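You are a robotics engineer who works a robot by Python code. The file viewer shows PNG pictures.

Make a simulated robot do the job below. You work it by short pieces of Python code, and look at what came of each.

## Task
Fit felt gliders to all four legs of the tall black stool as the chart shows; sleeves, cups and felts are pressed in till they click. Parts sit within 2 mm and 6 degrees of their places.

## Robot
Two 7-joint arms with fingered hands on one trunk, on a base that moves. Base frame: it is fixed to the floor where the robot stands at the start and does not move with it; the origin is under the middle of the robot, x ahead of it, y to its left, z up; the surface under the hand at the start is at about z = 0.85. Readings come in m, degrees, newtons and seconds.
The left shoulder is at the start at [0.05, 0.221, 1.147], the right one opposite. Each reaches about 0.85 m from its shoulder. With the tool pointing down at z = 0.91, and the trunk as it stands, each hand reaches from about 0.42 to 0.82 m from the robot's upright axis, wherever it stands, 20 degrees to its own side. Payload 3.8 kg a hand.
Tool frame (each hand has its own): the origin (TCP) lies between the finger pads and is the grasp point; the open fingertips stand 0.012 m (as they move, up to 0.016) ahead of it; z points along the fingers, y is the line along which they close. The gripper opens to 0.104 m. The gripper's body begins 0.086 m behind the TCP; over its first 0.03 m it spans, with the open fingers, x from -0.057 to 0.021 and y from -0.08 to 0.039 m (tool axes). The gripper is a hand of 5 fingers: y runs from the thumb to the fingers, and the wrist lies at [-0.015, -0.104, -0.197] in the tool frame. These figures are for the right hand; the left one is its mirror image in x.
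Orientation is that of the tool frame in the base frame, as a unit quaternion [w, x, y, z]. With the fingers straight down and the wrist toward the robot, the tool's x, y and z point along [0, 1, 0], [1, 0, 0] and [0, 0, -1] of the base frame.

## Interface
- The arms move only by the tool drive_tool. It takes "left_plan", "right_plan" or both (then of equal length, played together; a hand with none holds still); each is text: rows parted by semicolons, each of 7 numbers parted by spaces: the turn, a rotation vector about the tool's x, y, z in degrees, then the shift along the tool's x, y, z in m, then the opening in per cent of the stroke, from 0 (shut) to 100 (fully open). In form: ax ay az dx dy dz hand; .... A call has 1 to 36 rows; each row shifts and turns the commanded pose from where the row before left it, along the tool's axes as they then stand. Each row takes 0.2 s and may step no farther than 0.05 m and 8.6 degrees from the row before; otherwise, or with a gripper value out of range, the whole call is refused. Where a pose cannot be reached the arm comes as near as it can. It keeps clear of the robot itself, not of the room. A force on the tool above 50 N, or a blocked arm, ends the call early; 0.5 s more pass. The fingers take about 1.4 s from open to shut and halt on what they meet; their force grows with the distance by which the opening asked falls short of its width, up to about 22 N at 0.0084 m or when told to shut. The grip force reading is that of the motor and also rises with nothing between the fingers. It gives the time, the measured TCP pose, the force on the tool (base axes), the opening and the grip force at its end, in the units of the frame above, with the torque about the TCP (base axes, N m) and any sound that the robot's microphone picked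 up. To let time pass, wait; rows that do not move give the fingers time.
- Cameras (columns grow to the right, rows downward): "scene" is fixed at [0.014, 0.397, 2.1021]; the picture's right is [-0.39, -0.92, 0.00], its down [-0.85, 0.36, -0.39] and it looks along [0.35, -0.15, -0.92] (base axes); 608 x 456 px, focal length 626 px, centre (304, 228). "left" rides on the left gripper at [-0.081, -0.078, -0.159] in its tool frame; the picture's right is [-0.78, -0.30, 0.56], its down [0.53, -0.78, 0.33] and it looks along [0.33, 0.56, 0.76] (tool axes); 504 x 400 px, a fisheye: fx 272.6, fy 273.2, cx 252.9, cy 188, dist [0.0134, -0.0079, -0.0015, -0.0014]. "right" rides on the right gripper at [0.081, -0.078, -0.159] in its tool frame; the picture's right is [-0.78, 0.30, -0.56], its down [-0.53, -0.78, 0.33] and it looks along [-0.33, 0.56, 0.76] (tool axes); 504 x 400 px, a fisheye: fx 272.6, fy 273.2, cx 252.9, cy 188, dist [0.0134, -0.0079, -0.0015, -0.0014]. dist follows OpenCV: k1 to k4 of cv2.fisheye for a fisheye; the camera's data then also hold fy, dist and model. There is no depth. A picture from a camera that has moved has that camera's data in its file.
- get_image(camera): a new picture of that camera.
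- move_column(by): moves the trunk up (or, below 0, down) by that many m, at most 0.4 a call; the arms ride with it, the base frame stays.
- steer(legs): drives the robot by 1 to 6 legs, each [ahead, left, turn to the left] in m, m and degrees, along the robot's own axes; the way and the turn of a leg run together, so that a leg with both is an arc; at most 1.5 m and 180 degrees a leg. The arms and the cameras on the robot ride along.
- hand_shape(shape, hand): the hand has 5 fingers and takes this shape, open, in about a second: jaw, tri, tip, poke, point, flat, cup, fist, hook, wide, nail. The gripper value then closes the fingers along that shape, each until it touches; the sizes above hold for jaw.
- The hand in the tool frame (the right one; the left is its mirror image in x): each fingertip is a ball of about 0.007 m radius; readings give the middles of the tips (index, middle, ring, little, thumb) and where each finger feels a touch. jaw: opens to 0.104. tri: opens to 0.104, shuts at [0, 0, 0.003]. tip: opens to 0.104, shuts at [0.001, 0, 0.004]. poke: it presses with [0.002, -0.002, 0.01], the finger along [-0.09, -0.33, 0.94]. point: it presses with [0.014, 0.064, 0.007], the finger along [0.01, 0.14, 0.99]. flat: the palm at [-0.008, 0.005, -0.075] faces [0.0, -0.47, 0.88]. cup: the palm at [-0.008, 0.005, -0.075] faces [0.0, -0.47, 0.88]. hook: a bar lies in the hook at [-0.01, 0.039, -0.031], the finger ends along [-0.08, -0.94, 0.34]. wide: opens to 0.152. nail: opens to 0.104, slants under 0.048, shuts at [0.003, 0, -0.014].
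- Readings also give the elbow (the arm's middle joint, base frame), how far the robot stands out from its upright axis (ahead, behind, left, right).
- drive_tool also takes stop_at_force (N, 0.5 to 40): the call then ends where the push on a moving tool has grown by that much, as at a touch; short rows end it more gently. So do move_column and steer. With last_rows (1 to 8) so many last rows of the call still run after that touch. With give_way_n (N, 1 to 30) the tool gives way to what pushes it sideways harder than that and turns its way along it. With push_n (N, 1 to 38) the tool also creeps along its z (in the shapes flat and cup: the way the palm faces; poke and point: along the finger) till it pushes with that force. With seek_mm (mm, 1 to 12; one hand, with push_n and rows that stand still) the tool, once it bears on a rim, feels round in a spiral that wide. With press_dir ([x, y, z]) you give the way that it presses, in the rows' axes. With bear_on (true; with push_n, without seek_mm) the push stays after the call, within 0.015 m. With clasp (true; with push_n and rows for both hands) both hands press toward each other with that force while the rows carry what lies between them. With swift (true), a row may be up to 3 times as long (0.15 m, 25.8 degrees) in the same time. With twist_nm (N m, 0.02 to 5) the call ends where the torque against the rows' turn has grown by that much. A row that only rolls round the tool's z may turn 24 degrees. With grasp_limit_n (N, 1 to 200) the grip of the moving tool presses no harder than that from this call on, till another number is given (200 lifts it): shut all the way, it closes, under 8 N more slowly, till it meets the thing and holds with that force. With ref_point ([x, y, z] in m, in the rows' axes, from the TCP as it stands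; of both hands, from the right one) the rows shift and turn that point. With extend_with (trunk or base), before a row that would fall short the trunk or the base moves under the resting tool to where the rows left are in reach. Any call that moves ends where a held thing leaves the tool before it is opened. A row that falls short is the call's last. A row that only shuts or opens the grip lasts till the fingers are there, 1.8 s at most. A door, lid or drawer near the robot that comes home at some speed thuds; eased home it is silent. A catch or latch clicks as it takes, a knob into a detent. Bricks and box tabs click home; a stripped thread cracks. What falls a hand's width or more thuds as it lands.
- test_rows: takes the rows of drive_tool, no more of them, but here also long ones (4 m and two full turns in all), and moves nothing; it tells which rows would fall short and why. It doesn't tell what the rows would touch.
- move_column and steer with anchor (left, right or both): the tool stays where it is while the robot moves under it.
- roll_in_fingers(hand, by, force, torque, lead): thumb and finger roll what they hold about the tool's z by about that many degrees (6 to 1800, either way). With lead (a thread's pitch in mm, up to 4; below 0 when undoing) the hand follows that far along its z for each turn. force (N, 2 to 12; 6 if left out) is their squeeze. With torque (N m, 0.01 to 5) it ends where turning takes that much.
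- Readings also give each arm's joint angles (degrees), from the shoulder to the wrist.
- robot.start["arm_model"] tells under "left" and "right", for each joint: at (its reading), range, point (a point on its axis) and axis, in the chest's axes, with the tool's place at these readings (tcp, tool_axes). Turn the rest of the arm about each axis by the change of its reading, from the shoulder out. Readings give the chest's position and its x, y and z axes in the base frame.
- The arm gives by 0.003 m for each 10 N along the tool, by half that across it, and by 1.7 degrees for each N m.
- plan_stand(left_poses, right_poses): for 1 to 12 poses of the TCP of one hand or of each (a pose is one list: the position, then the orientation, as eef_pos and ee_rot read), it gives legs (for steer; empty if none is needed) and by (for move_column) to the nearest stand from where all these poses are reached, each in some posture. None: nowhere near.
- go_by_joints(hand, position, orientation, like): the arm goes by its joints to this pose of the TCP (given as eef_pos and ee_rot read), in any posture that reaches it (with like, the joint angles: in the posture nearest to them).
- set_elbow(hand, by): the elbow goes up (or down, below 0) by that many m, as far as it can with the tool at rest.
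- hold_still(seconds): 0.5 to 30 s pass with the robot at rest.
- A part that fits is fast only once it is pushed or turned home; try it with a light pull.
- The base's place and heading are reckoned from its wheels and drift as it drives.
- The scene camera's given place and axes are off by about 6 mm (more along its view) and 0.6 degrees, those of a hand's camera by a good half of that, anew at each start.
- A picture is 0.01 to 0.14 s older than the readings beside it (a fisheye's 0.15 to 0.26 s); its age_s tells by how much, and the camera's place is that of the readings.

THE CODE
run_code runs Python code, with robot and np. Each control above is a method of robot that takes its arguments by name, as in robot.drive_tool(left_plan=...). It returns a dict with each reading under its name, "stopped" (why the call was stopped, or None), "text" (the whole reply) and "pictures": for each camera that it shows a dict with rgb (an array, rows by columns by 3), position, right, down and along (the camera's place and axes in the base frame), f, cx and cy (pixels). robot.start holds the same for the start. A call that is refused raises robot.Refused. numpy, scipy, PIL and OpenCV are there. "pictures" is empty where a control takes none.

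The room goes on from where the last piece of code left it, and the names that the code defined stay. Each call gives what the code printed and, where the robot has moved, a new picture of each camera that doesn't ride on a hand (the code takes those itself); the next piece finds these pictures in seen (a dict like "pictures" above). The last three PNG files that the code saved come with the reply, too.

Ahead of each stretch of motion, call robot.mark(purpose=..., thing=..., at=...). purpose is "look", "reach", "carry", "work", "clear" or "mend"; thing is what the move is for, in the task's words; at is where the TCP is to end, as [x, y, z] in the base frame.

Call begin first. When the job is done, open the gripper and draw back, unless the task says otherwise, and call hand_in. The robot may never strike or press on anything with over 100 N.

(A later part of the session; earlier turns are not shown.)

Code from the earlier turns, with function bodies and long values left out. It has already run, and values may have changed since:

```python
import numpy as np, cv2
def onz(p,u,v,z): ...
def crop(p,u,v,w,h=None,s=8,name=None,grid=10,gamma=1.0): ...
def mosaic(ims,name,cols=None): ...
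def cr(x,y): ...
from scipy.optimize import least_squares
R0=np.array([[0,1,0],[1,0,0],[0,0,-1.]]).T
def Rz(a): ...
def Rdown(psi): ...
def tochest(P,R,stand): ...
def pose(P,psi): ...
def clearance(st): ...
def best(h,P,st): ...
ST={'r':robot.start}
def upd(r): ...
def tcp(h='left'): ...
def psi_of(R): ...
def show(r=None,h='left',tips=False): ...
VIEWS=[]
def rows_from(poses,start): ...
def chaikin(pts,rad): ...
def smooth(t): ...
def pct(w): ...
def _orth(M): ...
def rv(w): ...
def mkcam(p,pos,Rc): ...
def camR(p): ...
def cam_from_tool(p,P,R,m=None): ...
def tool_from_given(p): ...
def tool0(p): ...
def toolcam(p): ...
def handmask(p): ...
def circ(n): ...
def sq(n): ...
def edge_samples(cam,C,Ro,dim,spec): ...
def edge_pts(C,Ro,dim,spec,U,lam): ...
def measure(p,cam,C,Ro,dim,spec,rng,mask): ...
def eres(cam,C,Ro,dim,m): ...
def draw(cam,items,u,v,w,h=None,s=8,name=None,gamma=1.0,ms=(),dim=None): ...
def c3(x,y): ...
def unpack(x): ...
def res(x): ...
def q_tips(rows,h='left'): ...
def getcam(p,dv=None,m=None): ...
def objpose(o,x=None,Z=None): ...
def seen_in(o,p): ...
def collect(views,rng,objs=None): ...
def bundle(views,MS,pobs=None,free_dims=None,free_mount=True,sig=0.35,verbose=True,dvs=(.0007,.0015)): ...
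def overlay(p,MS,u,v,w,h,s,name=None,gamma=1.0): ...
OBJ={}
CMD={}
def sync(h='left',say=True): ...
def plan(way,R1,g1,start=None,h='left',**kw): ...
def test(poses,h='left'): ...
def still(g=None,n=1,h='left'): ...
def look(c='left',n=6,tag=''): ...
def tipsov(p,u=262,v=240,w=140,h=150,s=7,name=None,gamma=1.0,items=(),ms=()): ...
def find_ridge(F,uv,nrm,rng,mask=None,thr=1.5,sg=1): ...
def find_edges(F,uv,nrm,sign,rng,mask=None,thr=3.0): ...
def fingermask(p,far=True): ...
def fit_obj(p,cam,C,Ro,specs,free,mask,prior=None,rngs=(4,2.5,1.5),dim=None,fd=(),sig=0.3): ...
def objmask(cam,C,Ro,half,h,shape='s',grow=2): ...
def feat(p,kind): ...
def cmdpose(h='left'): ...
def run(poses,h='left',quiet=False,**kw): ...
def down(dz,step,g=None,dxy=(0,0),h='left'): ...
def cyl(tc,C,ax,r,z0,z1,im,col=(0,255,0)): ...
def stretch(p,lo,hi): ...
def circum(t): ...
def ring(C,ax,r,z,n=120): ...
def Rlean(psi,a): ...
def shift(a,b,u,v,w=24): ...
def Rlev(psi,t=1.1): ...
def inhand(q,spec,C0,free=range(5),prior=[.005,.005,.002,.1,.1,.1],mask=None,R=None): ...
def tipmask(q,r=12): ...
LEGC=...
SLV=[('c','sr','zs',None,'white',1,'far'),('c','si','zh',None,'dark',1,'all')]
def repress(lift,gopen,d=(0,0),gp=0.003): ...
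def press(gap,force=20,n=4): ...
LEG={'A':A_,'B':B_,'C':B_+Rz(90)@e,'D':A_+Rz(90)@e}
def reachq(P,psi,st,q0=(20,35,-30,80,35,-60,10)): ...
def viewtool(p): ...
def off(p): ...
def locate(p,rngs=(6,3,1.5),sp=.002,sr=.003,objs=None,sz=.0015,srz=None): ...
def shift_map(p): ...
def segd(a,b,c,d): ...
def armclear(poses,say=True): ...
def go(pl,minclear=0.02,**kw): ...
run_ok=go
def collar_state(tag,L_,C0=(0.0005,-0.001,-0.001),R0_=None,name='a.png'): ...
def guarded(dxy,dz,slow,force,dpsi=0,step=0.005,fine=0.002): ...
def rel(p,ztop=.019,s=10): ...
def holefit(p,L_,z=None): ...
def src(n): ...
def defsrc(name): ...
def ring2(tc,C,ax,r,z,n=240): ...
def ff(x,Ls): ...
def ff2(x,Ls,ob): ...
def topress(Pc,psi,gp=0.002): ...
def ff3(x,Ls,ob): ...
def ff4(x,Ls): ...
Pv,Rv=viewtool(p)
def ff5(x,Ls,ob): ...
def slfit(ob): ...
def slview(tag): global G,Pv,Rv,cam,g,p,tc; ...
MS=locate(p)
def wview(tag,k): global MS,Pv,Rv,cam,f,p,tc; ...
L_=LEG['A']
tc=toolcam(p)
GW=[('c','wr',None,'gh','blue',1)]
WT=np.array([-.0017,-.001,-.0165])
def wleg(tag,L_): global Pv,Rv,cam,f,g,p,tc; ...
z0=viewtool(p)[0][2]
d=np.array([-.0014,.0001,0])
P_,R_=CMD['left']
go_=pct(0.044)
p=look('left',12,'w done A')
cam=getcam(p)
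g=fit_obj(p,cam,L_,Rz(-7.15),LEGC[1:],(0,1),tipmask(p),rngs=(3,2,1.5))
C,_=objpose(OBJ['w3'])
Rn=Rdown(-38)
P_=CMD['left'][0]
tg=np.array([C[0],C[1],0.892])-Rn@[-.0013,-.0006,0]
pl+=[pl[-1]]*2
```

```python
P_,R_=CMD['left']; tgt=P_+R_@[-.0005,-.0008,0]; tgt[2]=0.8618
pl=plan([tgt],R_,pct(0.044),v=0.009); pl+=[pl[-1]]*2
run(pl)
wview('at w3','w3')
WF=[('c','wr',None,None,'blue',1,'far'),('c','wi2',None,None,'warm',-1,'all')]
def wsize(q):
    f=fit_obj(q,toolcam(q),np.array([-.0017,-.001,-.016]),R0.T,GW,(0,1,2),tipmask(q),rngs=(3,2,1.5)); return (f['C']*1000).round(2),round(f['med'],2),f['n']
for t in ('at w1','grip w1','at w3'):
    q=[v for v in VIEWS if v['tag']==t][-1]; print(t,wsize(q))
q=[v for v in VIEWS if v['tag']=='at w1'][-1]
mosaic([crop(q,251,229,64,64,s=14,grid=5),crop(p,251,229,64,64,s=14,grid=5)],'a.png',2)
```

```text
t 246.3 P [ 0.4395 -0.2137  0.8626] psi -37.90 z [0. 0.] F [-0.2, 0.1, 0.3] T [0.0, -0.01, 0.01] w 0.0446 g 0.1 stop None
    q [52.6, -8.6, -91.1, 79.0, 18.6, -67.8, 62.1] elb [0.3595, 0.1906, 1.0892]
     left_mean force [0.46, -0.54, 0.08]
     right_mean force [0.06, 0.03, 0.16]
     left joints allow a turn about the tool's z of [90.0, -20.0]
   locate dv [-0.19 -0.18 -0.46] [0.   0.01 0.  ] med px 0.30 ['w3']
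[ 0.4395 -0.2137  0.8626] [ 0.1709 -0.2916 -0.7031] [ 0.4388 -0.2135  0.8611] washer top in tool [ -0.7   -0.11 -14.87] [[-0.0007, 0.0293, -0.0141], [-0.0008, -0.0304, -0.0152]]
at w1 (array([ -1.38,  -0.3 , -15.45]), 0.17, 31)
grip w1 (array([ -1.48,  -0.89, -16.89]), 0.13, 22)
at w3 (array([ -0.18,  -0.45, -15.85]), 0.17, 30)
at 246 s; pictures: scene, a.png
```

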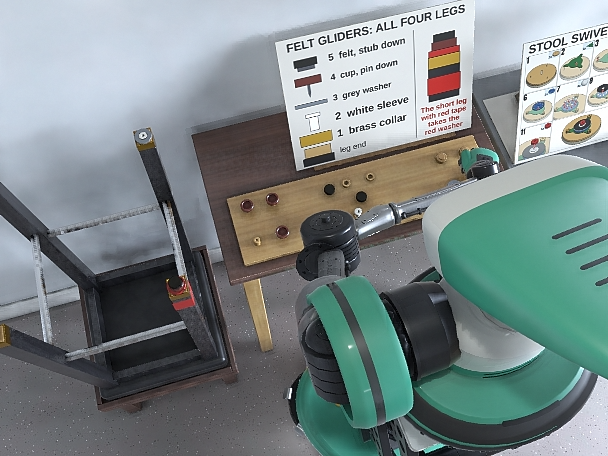

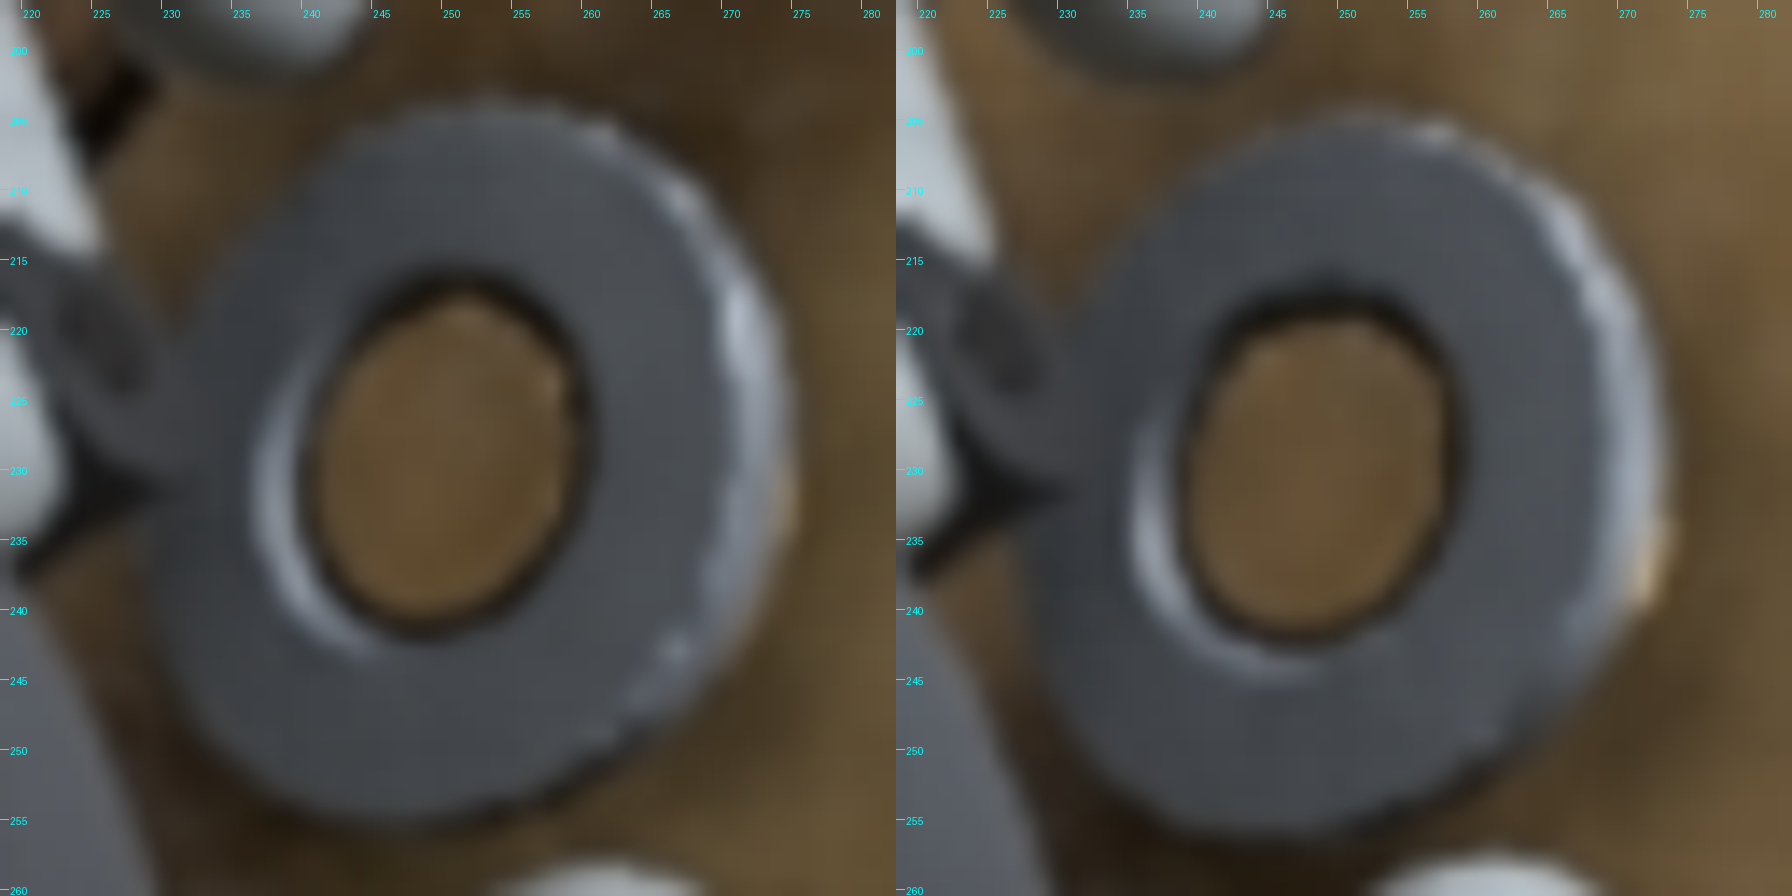

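```python
P_,R_=CMD['left']; P2=P_+[0,0,-.0007]+R_@[.0007,0,0]
run([(P2,R_,pct(.040)),(P2,R_,0)],grasp_limit_n=6)
run(still(0,n=1))
print(ST['r']['left_fingertips'])
p=look('left',12,'grip w3'); print(wsize(p))
b=tipsov(p,250,236,90,110,8,'a.png',gamma=.8)
```

```text
t 248.1 P [ 0.4385 -0.213   0.8614] psi -37.90 z [0. 0.] F [-0.1, 1.5, 0.3] T [0.0, -0.02, -0.05] w 0.0275 g 5.8 stop None
    q [52.5, -8.5, -91.2, 79.2, 18.5, -67.8, 62.2] elb [0.363, 0.1895, 1.0919]
     left_touch [[-0.0028, 0.0154, -0.0137], None, None, None, [-0.001, -0.0165, -0.015]]
     left joints allow a turn about the tool's z of [90.0, -20.0]
t 248.5 P [ 0.4386 -0.2129  0.8613] psi -37.90 z [0. 0.] F [-0.5, -0.3, 0.4] T [0.01, -0.01, -0.01] w 0.0271 g 5.9 stop None
    q [52.5, -8.5, -91.2, 79.2, 18.5, -67.7, 62.2] elb [0.363, 0.1895, 1.0919]
     left_mean force [-0.34, 0.28, -0.07]
     left_touch [[-0.0035, 0.0161, -0.0143], None, None, None, [-0.0006, -0.0173, -0.0156]]
     right_mean force [-0.35, 0.04, 0.13]
     left joints allow a turn about the tool's z of [90.0, -20.0]
[[-0.002, 0.0197, -0.0147], [0.009, -0.0039, -0.0559], [0.0255, -0.0069, -0.0627], [0.0361, -0.0066, -0.0679], [-0.0022, -0.0223, -0.015]]
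(array([ -1.21,  -0.37, -17.01]), 0.23, 21)
at 249 s; pictures: scene, a.png
```

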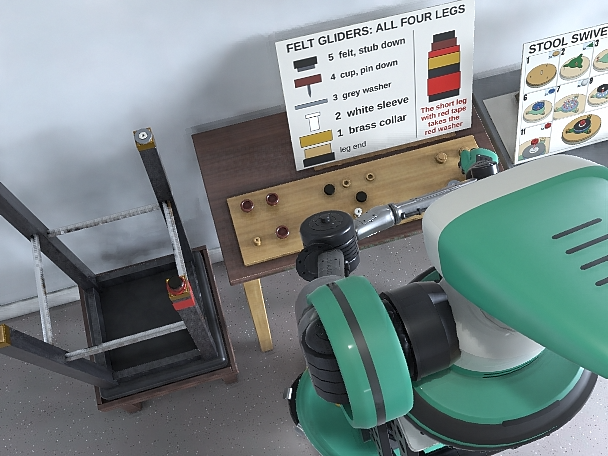

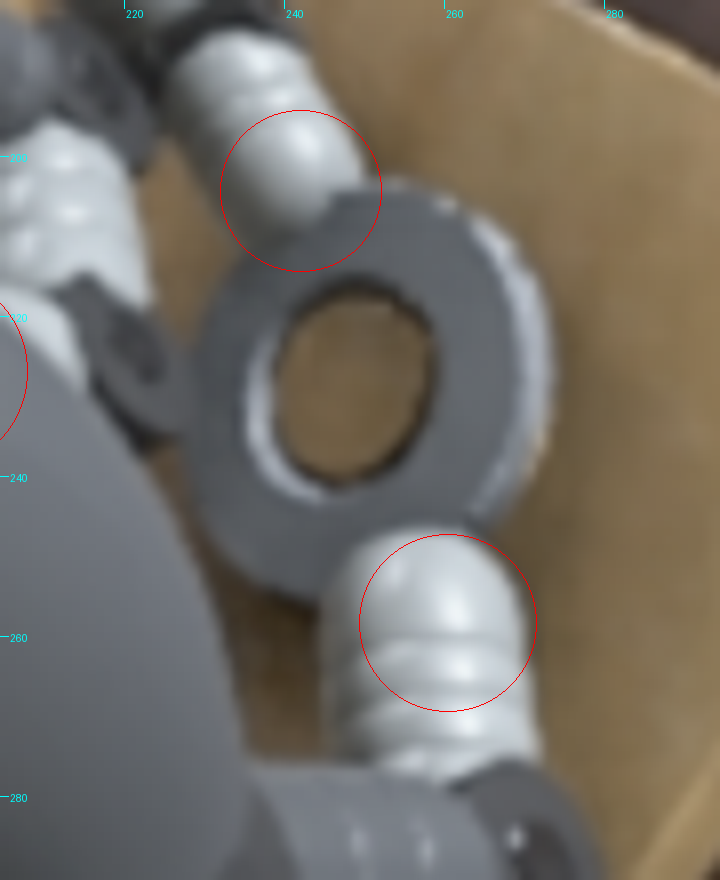

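```python
OBJ['w3']['to']=len(VIEWS)-2
L_=LEG['C']=np.array([.4712,.7926,.9998])
robot.mark(purpose='carry',thing='grey washer',at=[L_[0],L_[1],0.991])
WT=np.array([-.0015,-.0008,-.0166])
P_=CMD['left'][0]; Rn=Rdown(5)
tg=np.array([L_[0],L_[1],0])-Rn@WT; tg[2]=0.9995; tg[:2]+=[.0008,.0003]
pl=down(-0.012,0.006)
pl+=plan([[P_[0],P_[1],0.98],[0.55,0.30,1.07],[0.55,0.62,1.07],[tg[0],tg[1],1.055],tg],Rn,0,start=pl[-1][:2],rad=[0.08,0.1,0.1,0.035],turn=(0.1,0.8),v=0.046); pl+=[pl[-1]]*2
print(len(pl)); run_ok(pl)
wleg('w over C',L_); print('WT world',Pv+Rv@WT)
```

```text
32
   arm clearance (np.float64(0.069), 'B elbow', 9) end q [ 63. 100. -86.  57. 138. -45. -52.] elbow [0.149 0.571 1.286]
t 255.0 P [0.4738 0.7963 1.    ] psi 5.27 z [-0.003   0.0027] F [-0.1, -0.2, 0.3] T [0.01, 0.01, -0.01] w 0.0268 g 6.4 stop None
    q [65.2, 100.3, -86.7, 57.8, 136.0, -45.5, -51.1] elb [0.1448, 0.5703, 1.2834]
     left_mean force [0.59, 0.57, -0.51]
     left_touch [[-0.0037, 0.0167, -0.0142], None, None, None, [-0.001, -0.0169, -0.014]]
     right_mean force [0.52, 0.2, 0.22]
     left joints allow a turn about the tool's z of [20.0, -140.0]
[ 0.3902  0.9979 -0.2248] [[-0.002, 0.0197, -0.0147], [-0.0022, -0.0223, -0.015]]
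washer [ -1.1287  -0.0077 -16.7173] [-0.223  0.236] med 0.04 10 [0.4732 0.7943 1.016 ]
leg [0.4706 0.7928 0.9998] med 0.10 27 need [ -2.6324  -1.5034 -16.1888]
WT world [0.4724 0.7938 1.0159]
at 255 s; pictures: scene, a.png
```

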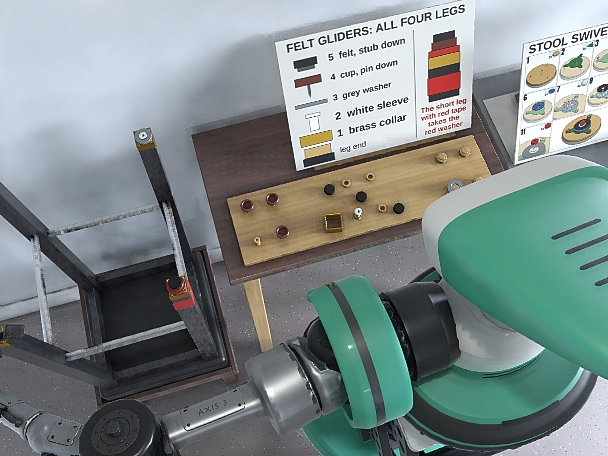

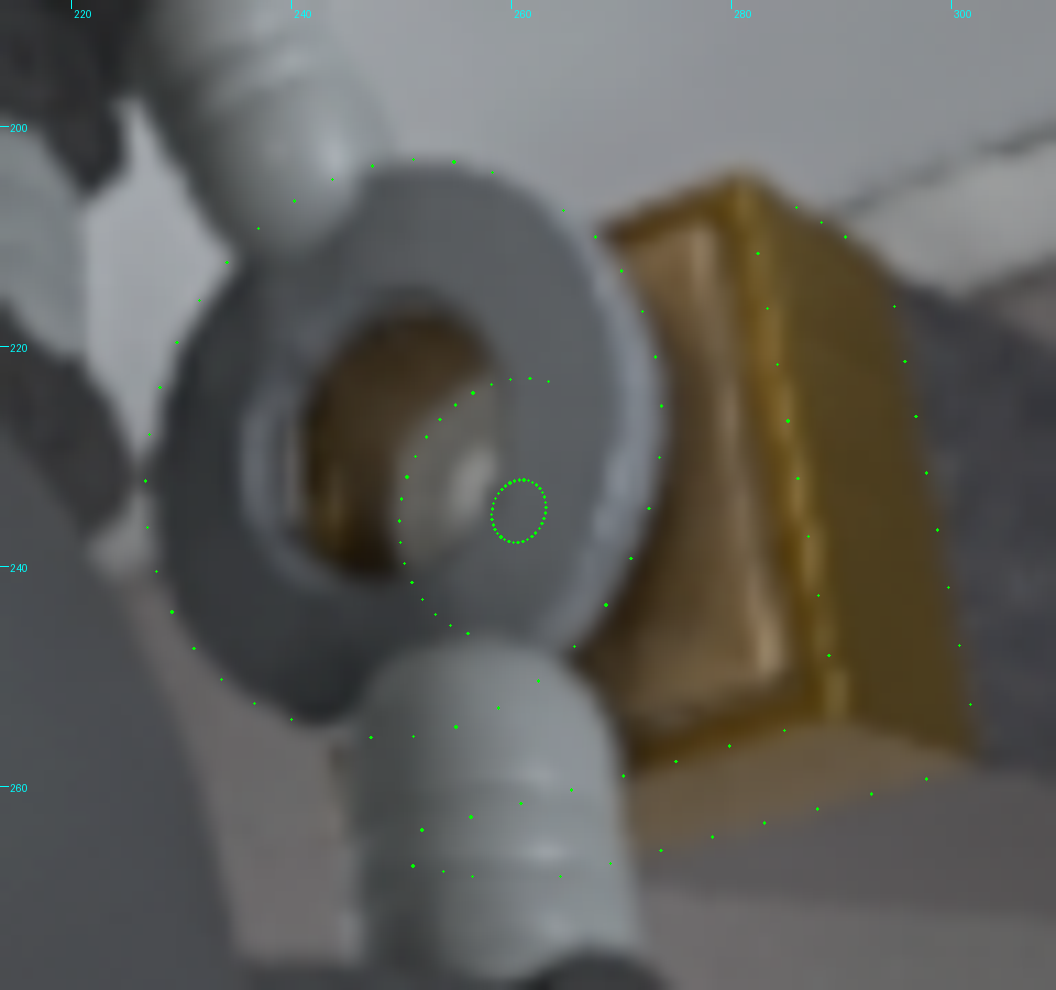

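```python
robot.mark(purpose='work',thing='grey washer',at=[0.4715,0.795,0.992])
z0=viewtool(p)[0][2]
P_,R_=CMD['left']; d=np.array([-.0022,-.0012,0])
pl=[(P_+d+[0,0,-z],R_,0) for z in (.001,.003,.005,.0065,.008,.0095,.011)]
run(pl,stop_at_force=4)
wleg('w on C',L_); print('sank',z0-Pv[2],'WT world',Pv+Rv@WT)
```

```text
t 257.1 P [0.4712 0.7927 0.9925] psi 4.94 z [0.0027 0.0029] F [-1.1, 0.2, 2.6] T [0.0, -0.03, -0.02] w 0.0263 g 5.9 stop stopped in row 7 (left hand): the force on the tool changed by as much as was asked; the commanded pose now lies on the row's line, as far along as the tool got
    q [65.2, 100.6, -88.2, 58.5, 137.8, -44.5, -52.6] elb [0.1477, 0.5728, 1.2845]
     left_touch [[-0.003, 0.0156, -0.0112], None, None, None, [-0.0015, -0.0156, -0.0152]]
     left joints allow a turn about the tool's z of [20.0, -20.0]
     stopped in row 7 (left hand) the force on the tool changed by as much as was asked; the commanded pose now lies on the row's line, as far along as the tool got
   sync d [-0.06 -0.02  3.62] [0.   0.   0.02]
   cmd [0.4704 0.7932 0.9921]
[ 0.271  -0.6246  0.1641] [[-0.0028, 0.0202, -0.0128], [-0.001, -0.0228, -0.0151]]
washer [ -0.9044   0.4045 -16.837 ] [0.0599 0.6291] med 0.31 13 [0.4711 0.7917 1.0091]
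leg [0.4706 0.792  0.9998] med 0.10 26 need [-0.5173  0.3022 -9.3245]
sank 0.006986067092147663 WT world [0.47   0.791  1.0089]
at 257 s; pictures: scene, a.png
```

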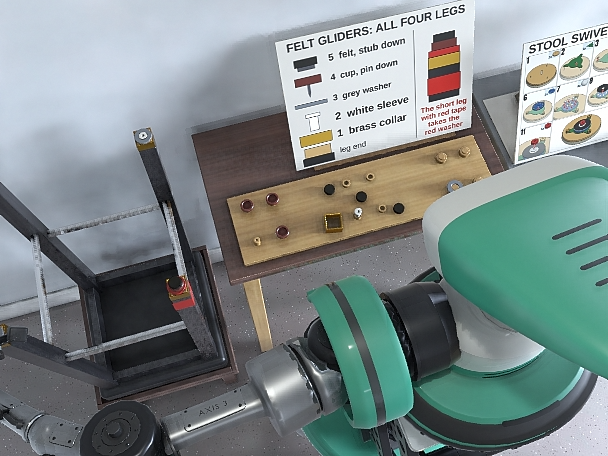

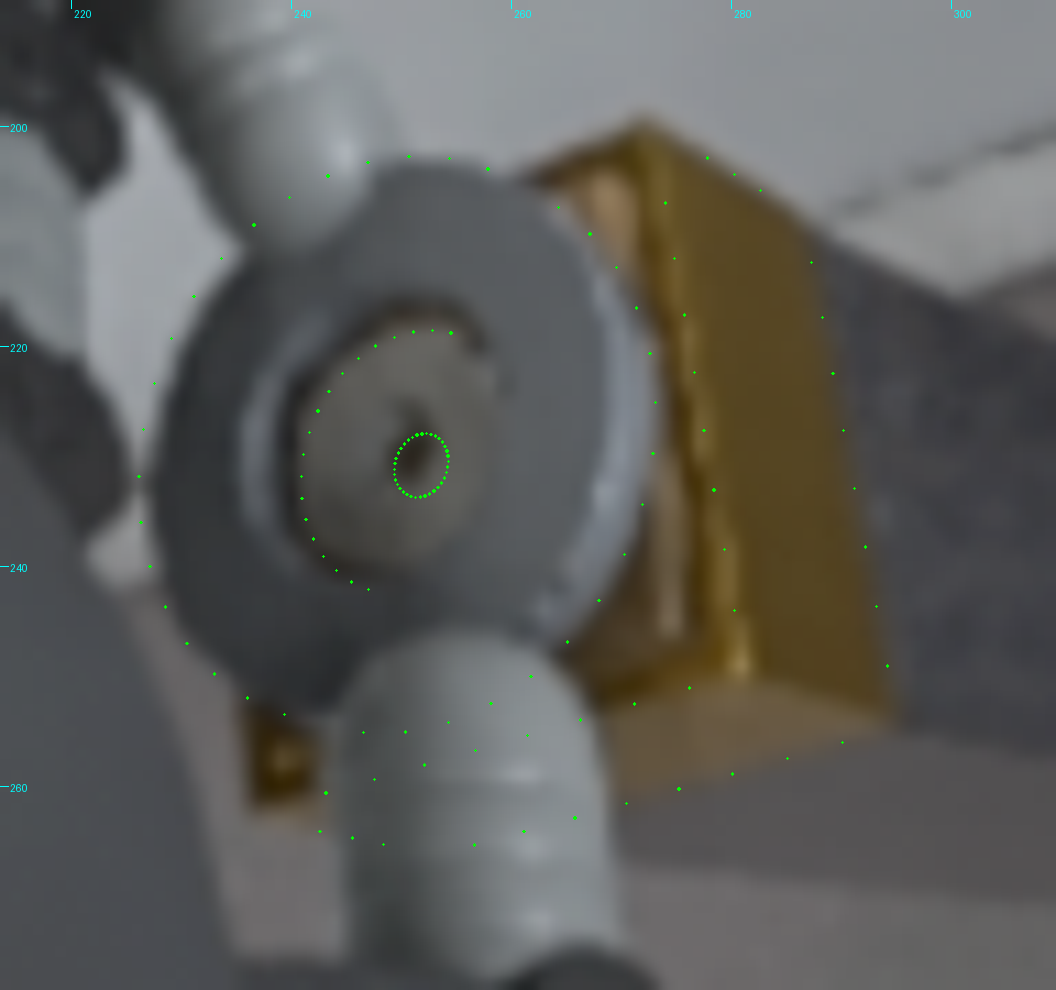

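```python
robot.mark(purpose='clear',thing='grey washer',at=[0.471,0.793,1.04])
P_,R_=CMD['left']; go_=pct(0.044)
pl=[(P_+[0,0,.0004],R_,go_)]*2+[(P_+[0,0,.0014],R_,go_)]; pl+=plan([P_+[0,0,.048]],R_,go_,start=pl[-1][:2],g0=go_,v=0.02); pl+=[pl[-1]]*2
run(pl,grasp_limit_n=200)
p=look('left',12,'w done C'); cam=getcam(p); print(off(p)*1000)
g=fit_obj(p,cam,L_,Rz(-7.15),LEGC[1:],(0,1),tipmask(p),rngs=(3,2,1.5)); print('leg',g['C'],g['med'],g['n'])
draw(cam,[(g['C'],Rz(-7.15),LEGC+SLV),(g['C']+[0,0,.004],np.eye(3),GW)],284,240,80,80,12,'a.png',gamma=.8)
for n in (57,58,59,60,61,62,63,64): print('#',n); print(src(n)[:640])
```

```text
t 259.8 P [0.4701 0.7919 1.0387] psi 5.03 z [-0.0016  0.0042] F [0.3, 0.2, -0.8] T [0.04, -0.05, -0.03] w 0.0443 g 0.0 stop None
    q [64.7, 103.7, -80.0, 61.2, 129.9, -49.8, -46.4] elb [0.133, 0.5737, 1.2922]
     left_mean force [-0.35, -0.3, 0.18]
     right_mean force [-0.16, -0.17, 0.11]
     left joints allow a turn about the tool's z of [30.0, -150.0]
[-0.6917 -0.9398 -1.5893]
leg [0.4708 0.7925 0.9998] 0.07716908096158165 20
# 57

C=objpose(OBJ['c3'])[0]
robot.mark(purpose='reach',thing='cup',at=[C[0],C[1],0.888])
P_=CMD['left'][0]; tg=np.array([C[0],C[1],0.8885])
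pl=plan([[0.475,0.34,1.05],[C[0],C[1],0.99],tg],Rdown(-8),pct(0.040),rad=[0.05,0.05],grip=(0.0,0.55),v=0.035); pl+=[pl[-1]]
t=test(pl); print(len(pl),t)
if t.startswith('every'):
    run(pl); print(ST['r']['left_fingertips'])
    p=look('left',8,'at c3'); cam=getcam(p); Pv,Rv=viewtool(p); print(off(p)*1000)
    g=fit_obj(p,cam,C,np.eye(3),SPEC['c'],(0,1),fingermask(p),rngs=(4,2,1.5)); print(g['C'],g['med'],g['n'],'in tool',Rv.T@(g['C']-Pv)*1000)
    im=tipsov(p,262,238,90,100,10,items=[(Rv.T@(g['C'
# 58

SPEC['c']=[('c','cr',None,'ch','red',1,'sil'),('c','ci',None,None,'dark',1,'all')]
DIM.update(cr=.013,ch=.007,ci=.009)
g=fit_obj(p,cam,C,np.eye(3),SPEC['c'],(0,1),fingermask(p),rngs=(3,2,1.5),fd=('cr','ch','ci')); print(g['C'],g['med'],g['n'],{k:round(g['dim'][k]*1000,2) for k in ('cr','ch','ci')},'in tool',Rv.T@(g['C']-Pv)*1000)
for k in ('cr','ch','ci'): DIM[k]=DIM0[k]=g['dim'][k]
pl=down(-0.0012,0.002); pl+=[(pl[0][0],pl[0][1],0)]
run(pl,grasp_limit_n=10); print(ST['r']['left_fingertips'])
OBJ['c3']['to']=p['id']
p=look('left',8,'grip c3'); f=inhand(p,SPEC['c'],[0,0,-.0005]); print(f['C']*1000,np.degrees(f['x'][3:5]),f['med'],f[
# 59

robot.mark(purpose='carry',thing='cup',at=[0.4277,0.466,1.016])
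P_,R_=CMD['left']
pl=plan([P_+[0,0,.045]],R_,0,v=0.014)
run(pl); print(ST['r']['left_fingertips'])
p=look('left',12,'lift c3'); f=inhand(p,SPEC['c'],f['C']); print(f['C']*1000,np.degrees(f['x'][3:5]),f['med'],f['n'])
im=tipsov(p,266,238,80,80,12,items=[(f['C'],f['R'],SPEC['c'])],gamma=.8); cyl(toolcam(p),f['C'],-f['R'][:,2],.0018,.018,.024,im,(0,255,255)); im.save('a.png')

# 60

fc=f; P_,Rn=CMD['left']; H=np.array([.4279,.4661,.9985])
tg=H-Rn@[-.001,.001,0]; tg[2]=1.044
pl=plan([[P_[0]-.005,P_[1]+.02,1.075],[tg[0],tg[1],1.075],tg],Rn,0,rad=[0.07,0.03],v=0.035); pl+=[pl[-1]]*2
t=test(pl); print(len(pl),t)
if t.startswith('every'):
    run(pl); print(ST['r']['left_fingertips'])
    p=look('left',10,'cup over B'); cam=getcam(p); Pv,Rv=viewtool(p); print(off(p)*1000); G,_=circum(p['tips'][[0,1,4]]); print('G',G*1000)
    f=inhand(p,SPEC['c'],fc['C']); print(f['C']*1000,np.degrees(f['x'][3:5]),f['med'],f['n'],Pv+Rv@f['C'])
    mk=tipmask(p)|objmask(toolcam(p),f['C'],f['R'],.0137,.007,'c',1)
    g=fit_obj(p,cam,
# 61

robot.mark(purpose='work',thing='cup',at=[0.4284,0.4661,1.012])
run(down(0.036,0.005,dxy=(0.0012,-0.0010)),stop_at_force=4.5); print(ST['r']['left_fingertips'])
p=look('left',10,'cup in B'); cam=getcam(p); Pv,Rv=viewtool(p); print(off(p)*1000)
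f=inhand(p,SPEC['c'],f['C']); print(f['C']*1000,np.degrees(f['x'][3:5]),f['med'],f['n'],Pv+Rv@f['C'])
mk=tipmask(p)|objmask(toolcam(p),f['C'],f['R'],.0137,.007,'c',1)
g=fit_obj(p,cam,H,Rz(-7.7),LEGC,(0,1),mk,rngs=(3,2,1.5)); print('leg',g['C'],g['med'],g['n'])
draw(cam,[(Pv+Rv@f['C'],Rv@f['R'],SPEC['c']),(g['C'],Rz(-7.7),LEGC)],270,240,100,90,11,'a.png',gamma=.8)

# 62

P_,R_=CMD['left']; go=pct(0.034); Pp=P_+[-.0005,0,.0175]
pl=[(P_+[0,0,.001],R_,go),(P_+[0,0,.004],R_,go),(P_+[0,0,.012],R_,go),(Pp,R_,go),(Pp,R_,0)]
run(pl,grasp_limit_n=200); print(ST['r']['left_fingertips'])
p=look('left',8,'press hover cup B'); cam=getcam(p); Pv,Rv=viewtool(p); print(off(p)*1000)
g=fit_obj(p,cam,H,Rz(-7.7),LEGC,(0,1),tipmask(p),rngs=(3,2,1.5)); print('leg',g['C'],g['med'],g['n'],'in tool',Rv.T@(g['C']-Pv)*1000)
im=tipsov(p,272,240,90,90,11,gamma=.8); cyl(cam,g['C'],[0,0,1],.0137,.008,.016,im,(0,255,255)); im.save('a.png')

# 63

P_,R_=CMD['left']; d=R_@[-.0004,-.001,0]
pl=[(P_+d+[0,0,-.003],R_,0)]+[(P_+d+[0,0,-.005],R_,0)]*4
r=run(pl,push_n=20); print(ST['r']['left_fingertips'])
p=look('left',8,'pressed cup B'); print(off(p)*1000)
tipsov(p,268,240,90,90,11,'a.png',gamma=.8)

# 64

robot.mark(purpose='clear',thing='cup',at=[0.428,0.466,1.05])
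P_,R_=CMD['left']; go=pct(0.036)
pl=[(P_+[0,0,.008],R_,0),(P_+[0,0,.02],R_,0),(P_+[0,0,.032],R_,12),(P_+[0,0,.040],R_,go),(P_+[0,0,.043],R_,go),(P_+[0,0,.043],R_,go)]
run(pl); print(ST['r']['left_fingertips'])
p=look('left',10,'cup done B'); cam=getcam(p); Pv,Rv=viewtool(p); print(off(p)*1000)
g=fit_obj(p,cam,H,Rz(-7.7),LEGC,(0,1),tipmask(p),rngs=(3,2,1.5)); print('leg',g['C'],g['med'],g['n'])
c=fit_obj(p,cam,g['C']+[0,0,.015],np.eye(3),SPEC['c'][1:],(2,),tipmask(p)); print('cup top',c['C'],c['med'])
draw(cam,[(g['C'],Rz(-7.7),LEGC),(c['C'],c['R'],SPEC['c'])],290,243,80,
at 260 s; pictures: scene, a.png
```

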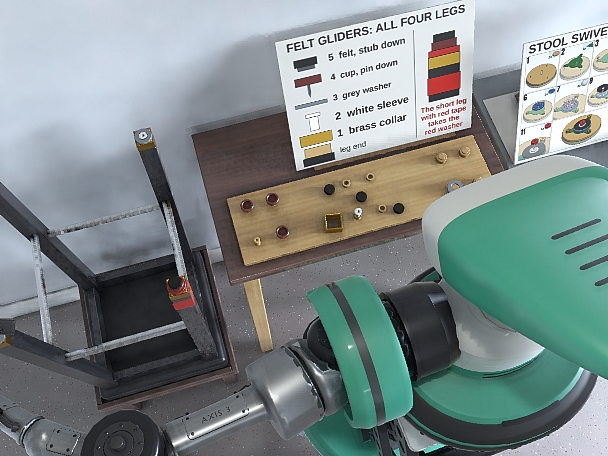

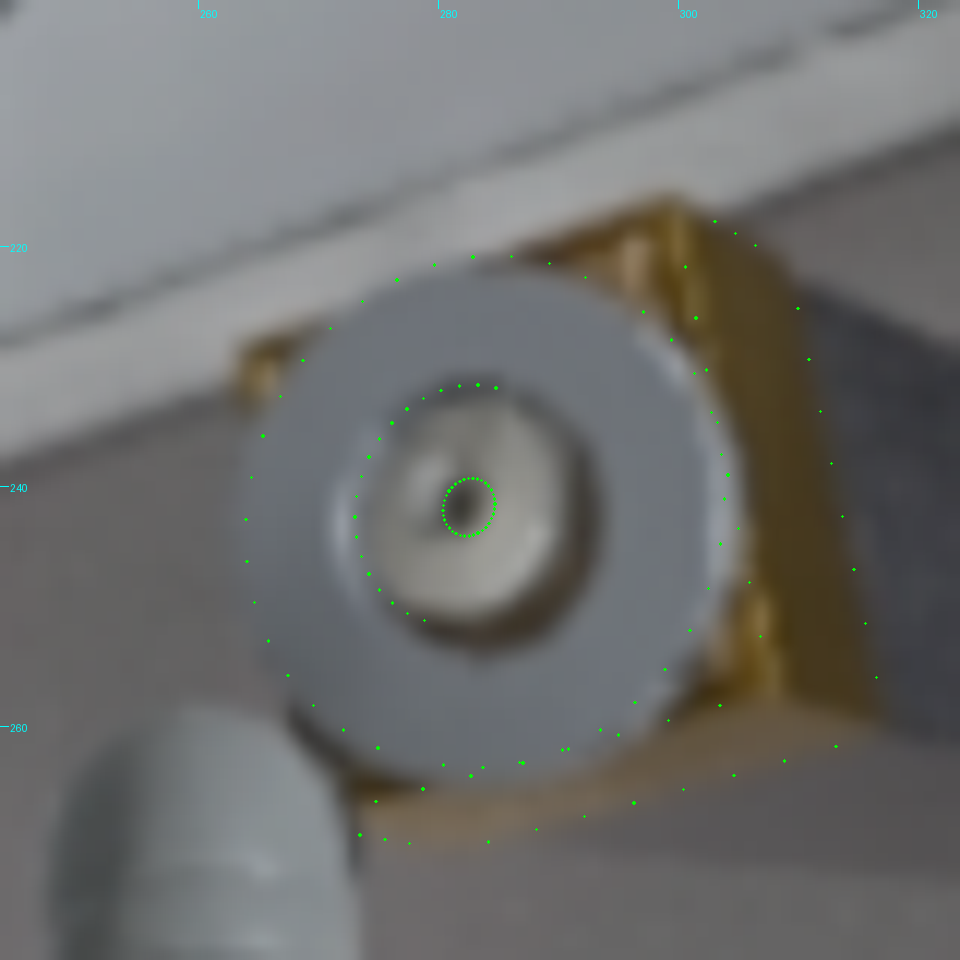

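```python
p=look('left',30,'w hung C'); cam=getcam(p); Pv,Rv=viewtool(p)
q=[v for v in VIEWS if v['tag']=='w done A'][-1]
a=crop(stretch(p,40,170),284,243,52,52,s=18,grid=5); b=crop(stretch(q,40,170),279,240,52,52,s=18,grid=5)
mosaic([a,b],'a.png',2)
```

```text
at 260 s; pictures: a.png
```

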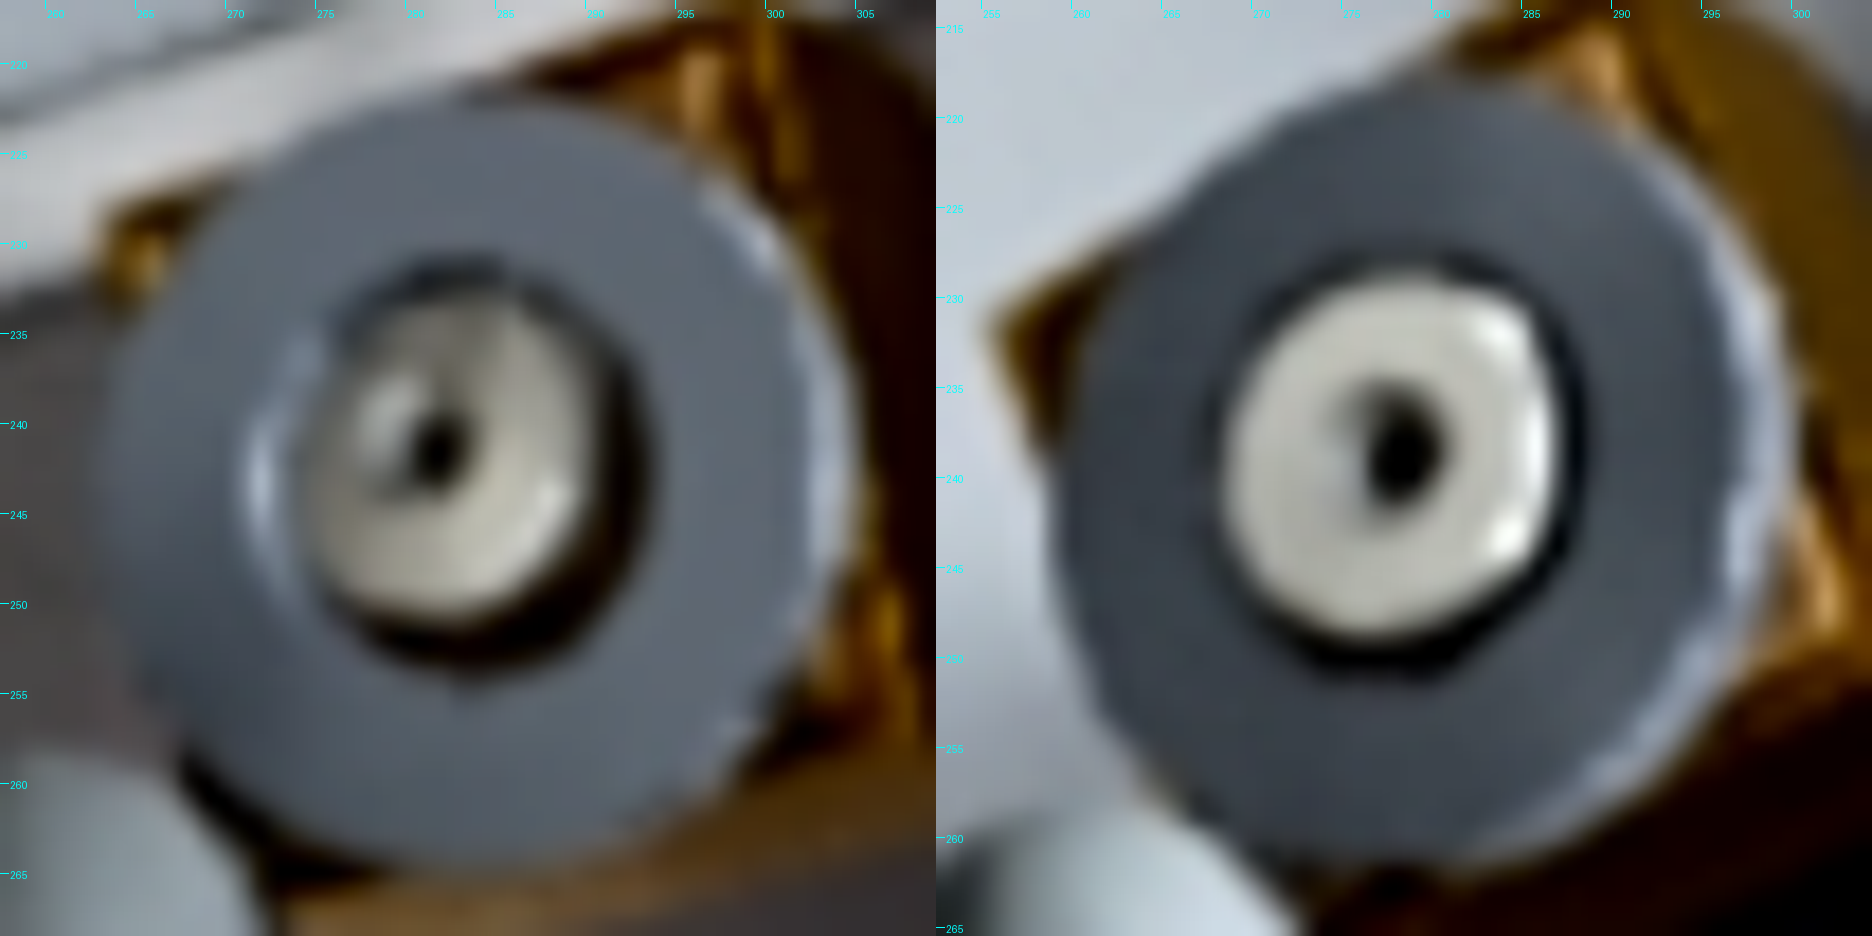

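```python
def dist2(R_,pts): return np.array([ (lambda d:d.min()*np.sign(np.linalg.norm(q-R_.mean(0))-np.linalg.norm(R_[d.argmin()]-R_.mean(0))))(np.linalg.norm(R_-q,axis=1)) for q in np.array(pts,float)])
def wfit(cam,L0,outer,inner,outb,ri=None,free=True):
    def f(x):
        C=L0+x[:3]/1000; ax=np.array([x[3],x[4],-1.]); ax/=np.linalg.norm(ax); r=(ri or x[5])/1000
        return np.r_[dist2(ring2(cam,C,ax,.0175,0,1500),outer)/.4,dist2(ring2(cam,C,ax,r,0,1000),inner)/.4,dist2(ring2(cam,C,ax,.0175,.004,1500),outb)/.5,(x[2]-4-16*np.hypot(x[3],x[4]))/.7,0 if free else x[3]*300,0 if free else x[4]*300,(x[5]-9.5)*.01]
    so=least_squares(f,[0,0,5,0.01,0.01,9.5],diff_step=None,x_scale=[1,1,1,.05,.05,1],method='trf',jac='3-point'); print(so.x.round(3),np.degrees(np.arctan(so.x[3:5])).round(1),so.fun.round(1)); return so.x
cq=getcam(q); gA=np.array([.757,.4232,1.0])
xa=wfit(cq,gA,[(258.7,241),(280,217.5),(265,226),(262.5,255),(296.7,240)],[(288.7,239),(278,251.3),(267.3,240),(278,227.2),(285.5,247)],[(300.3,238),(280,262),(293,256.5)])
xc=wfit(cam,g['C'],[(263.2,243),(283,221.2),(268.5,228.5),(265.5,256),(302.7,243)],[(293.7,243),(283.5,254.5),(290.5,251.5),(291,235),(270.7,243),(283,230.3),(275,234.5)],[(305.3,241),(284,265.3),(299,259)],ri=xa[5])
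for cm,L0,uv in ((cq,gA,(278.3,238.9)),(cam,g['C'],(281.8,241.4))): print('sleeve hole',(onz(cm,*uv,L0[2]+.0034)-L0)*1000)
```

```text
[-0.52  -0.012  4.903 -0.043 -0.019  9.753] [-2.4 -1.1] [ 0.8  0.4 -0.2  0.6 -1.7  0.6 -0.6 -0.7  0.1  0.5  0.6 -0.6  1.3  0.2  0.   0.   0. ]
[-2.085 -0.936  6.734  0.117  0.078  9.5  ] [6.7 4.5] [-1.3  0.6  0.1  1.3 -1.1 -0.2 -1.1  0.6 -0.6  1.3  1.5 -0.4  1.4  0.9  1.7  0.7  0.   0.   0. ]
sleeve hole [ 0.0943 -0.2265  3.4   ]
sleeve hole [0.5769 0.5741 3.4   ]
at 260 s; pictures: none, as the robot has not moved
```

```python
L_=LEG['C']=np.array([.4712,.7929,.9998])
robot.mark(purpose='mend',thing='grey washer',at=[L_[0]+.004,L_[1]+.003,0.994])
Rn=Rdown(25); tg=L_+Rn@[.001,.0018,0]; tg[2]=0.9950; tg[:2]+=[.0004,.0005]
pl=plan([tg],Rn,pct(.044),v=0.011,turn=(0,.7)); pl+=[pl[-1]]*2
print(len(pl),test(pl))
run(pl,stop_at_force=3)
def wnudge(tag):
    global p,cam,tc,Pv,Rv,g
    p=look('left',16,tag); cam=getcam(p); tc=toolcam(p); Pv,Rv=viewtool(p); print(off(p)*1000,Pv,p['tips'][[0,4]].tolist())
    mk=tipmask(p)|objmask(cam,L_+[-.001,-.0005,.005],np.eye(3),.0195,.005,'c',1)
    g=fit_obj(p,cam,L_,Rz(-7.15),LEGC[1:],(0,1),mk,rngs=(3,2,1.5)); print('leg',g['C'],g['med'],g['n'],'in tool',Rv.T@(g['C']-Pv)*1000)
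    im=draw(cam,[(g['C'],Rz(-7.15),LEGC+SLV),(g['C']+[0,0,.004],np.eye(3),GW)],258,236,80,96,11,gamma=.8); im.save('a.png')
wnudge('nudge C0')
```

```text
9 every row is in reach
t 262.3 P [0.4723 0.7945 0.9949] psi 24.81 z [0.0022 0.0034] F [0.1, 0.5, 0.4] T [0.0, -0.03, 0.02] w 0.0443 g 0.1 stop None
    q [55.1, 105.2, -81.0, 70.3, 118.9, -32.1, -15.8] elb [0.1312, 0.5715, 1.3019]
     left_mean force [0.21, -0.53, -0.11]
     right_mean force [0.16, -0.01, -0.09]
     left joints allow a turn about the tool's z of [40.0, 0.0]
[-0.6081 -0.7588 -0.7736] [0.4722 0.7943 0.9942] [[-0.0013, 0.03, -0.0142], [-0.0011, -0.0301, -0.0152]]
leg [0.4698 0.7913 0.9998] 0.14476660220298004 13 in tool [-1.7571 -3.4596 -5.5838]
at 262 s; pictures: scene, a.png
```

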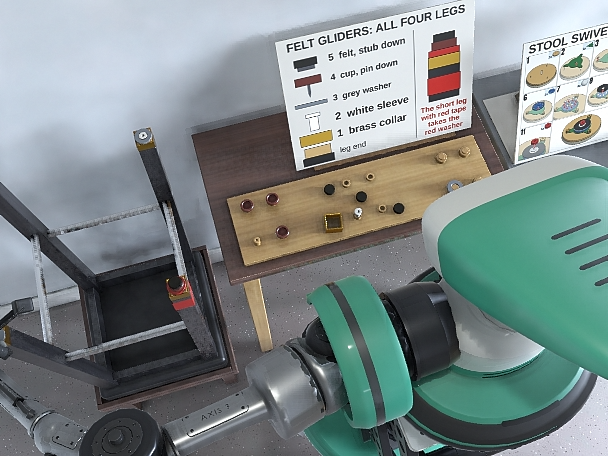

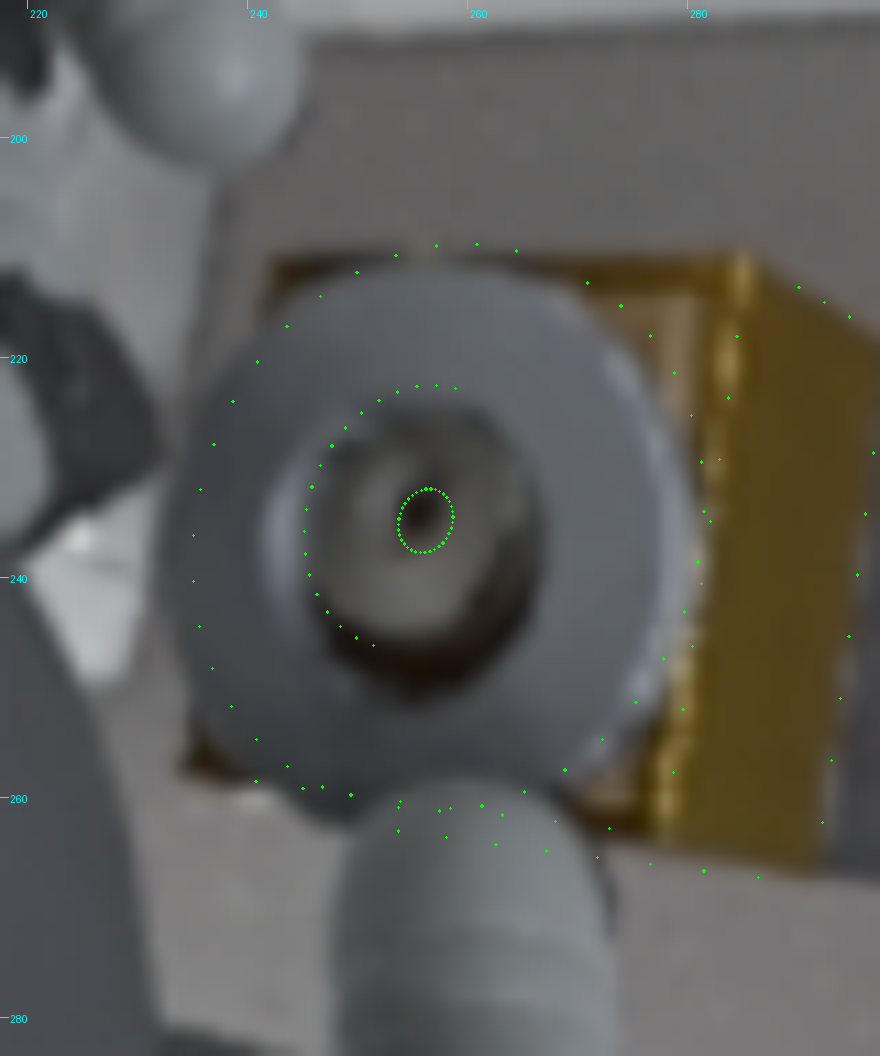

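```python
P_,R_=CMD['left']
run([(P_,R_,pct(w)) for w in (.0405,.037,.0335,.0335,.0335)],grasp_limit_n=3)
wnudge('nudge C1')
```

```text
t 263.9 P [0.4722 0.7946 0.9949] psi 24.81 z [0.0005 0.0044] F [0.2, 0.8, -0.5] T [-0.01, 0.01, -0.01] w 0.0332 g 0.1 stop None
    q [55.1, 105.2, -81.0, 70.3, 118.9, -32.1, -15.8] elb [0.1312, 0.5715, 1.3019]
     left_mean force [-0.16, -0.26, 0.0]
     right_mean force [0.05, -0.02, 0.05]
     left joints allow a turn about the tool's z of [40.0, 0.0]
[-0.7288 -0.6527 -0.7243] [0.4721 0.7944 0.9943] [[-0.0027, 0.0232, -0.0139], [-0.0021, -0.0229, -0.015]]
leg [0.47   0.7917 0.9998] 0.15874390848850842 13 in tool [-1.5491 -2.9929 -5.5327]
at 264 s; pictures: scene, a.png
```

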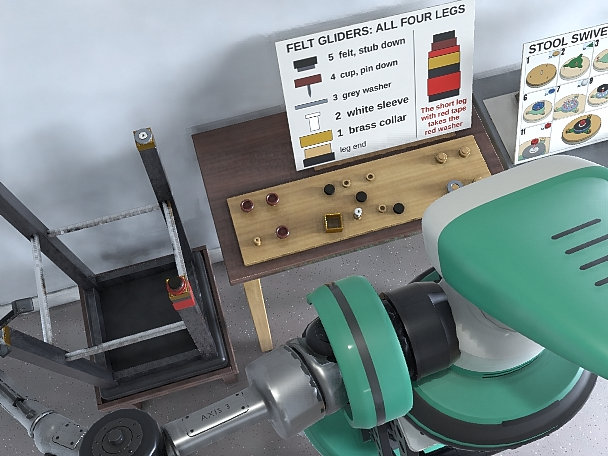

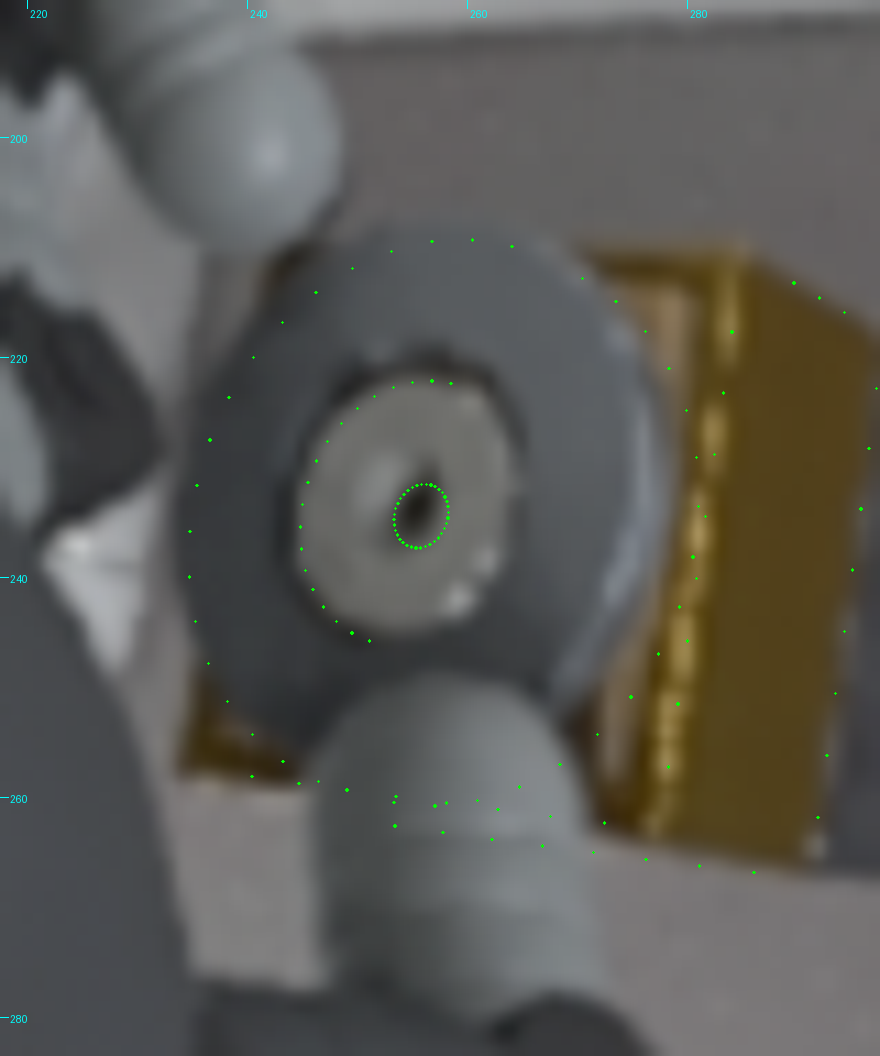

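```python
robot.mark(purpose='clear',thing='grey washer',at=[0.472,0.794,1.05])
P_,R_=CMD['left']; go_=pct(0.044)
pl=[(P_+[0,0,.001],R_,go_)]; pl+=plan([P_+[0,0,.055]],Rdown(15),go_,start=pl[-1][:2],g0=go_,v=0.02,turn=(.3,1)); pl+=[pl[-1]]*2
run(pl,grasp_limit_n=200)
p=look('left',20,'w done C2'); cam=getcam(p); print(off(p)*1000)
g=fit_obj(p,cam,L_,Rz(-7.15),LEGC[1:],(0,1),tipmask(p),rngs=(3,2,1.5)); print('leg',g['C'],g['med'],g['n'])
draw(cam,[(g['C'],Rz(-7.15),LEGC+SLV),(g['C']+[0,0,.004],np.eye(3),GW)],288,241,70,70,14,'a.png',gamma=.8)
```

```text
t 265.5 P [0.4721 0.7955 1.0497] psi 14.95 z [-0.0024 -0.0032] F [-1.0, -0.4, 0.1] T [0.0, -0.01, 0.01] w 0.0433 g 0.0 stop None
    q [60.4, 106.3, -76.0, 66.4, 122.7, -45.1, -30.2] elb [0.1235, 0.5681, 1.3071]
     left_mean force [0.1, -0.39, -0.04]
     right_mean force [-0.2, -0.24, 0.14]
     left joints allow a turn about the tool's z of [30.0, -140.0]
[-1.0176 -0.1523 -0.3733]
leg [0.471  0.792  0.9998] 0.20528522069981844 21
at 266 s; pictures: scene, a.png
```

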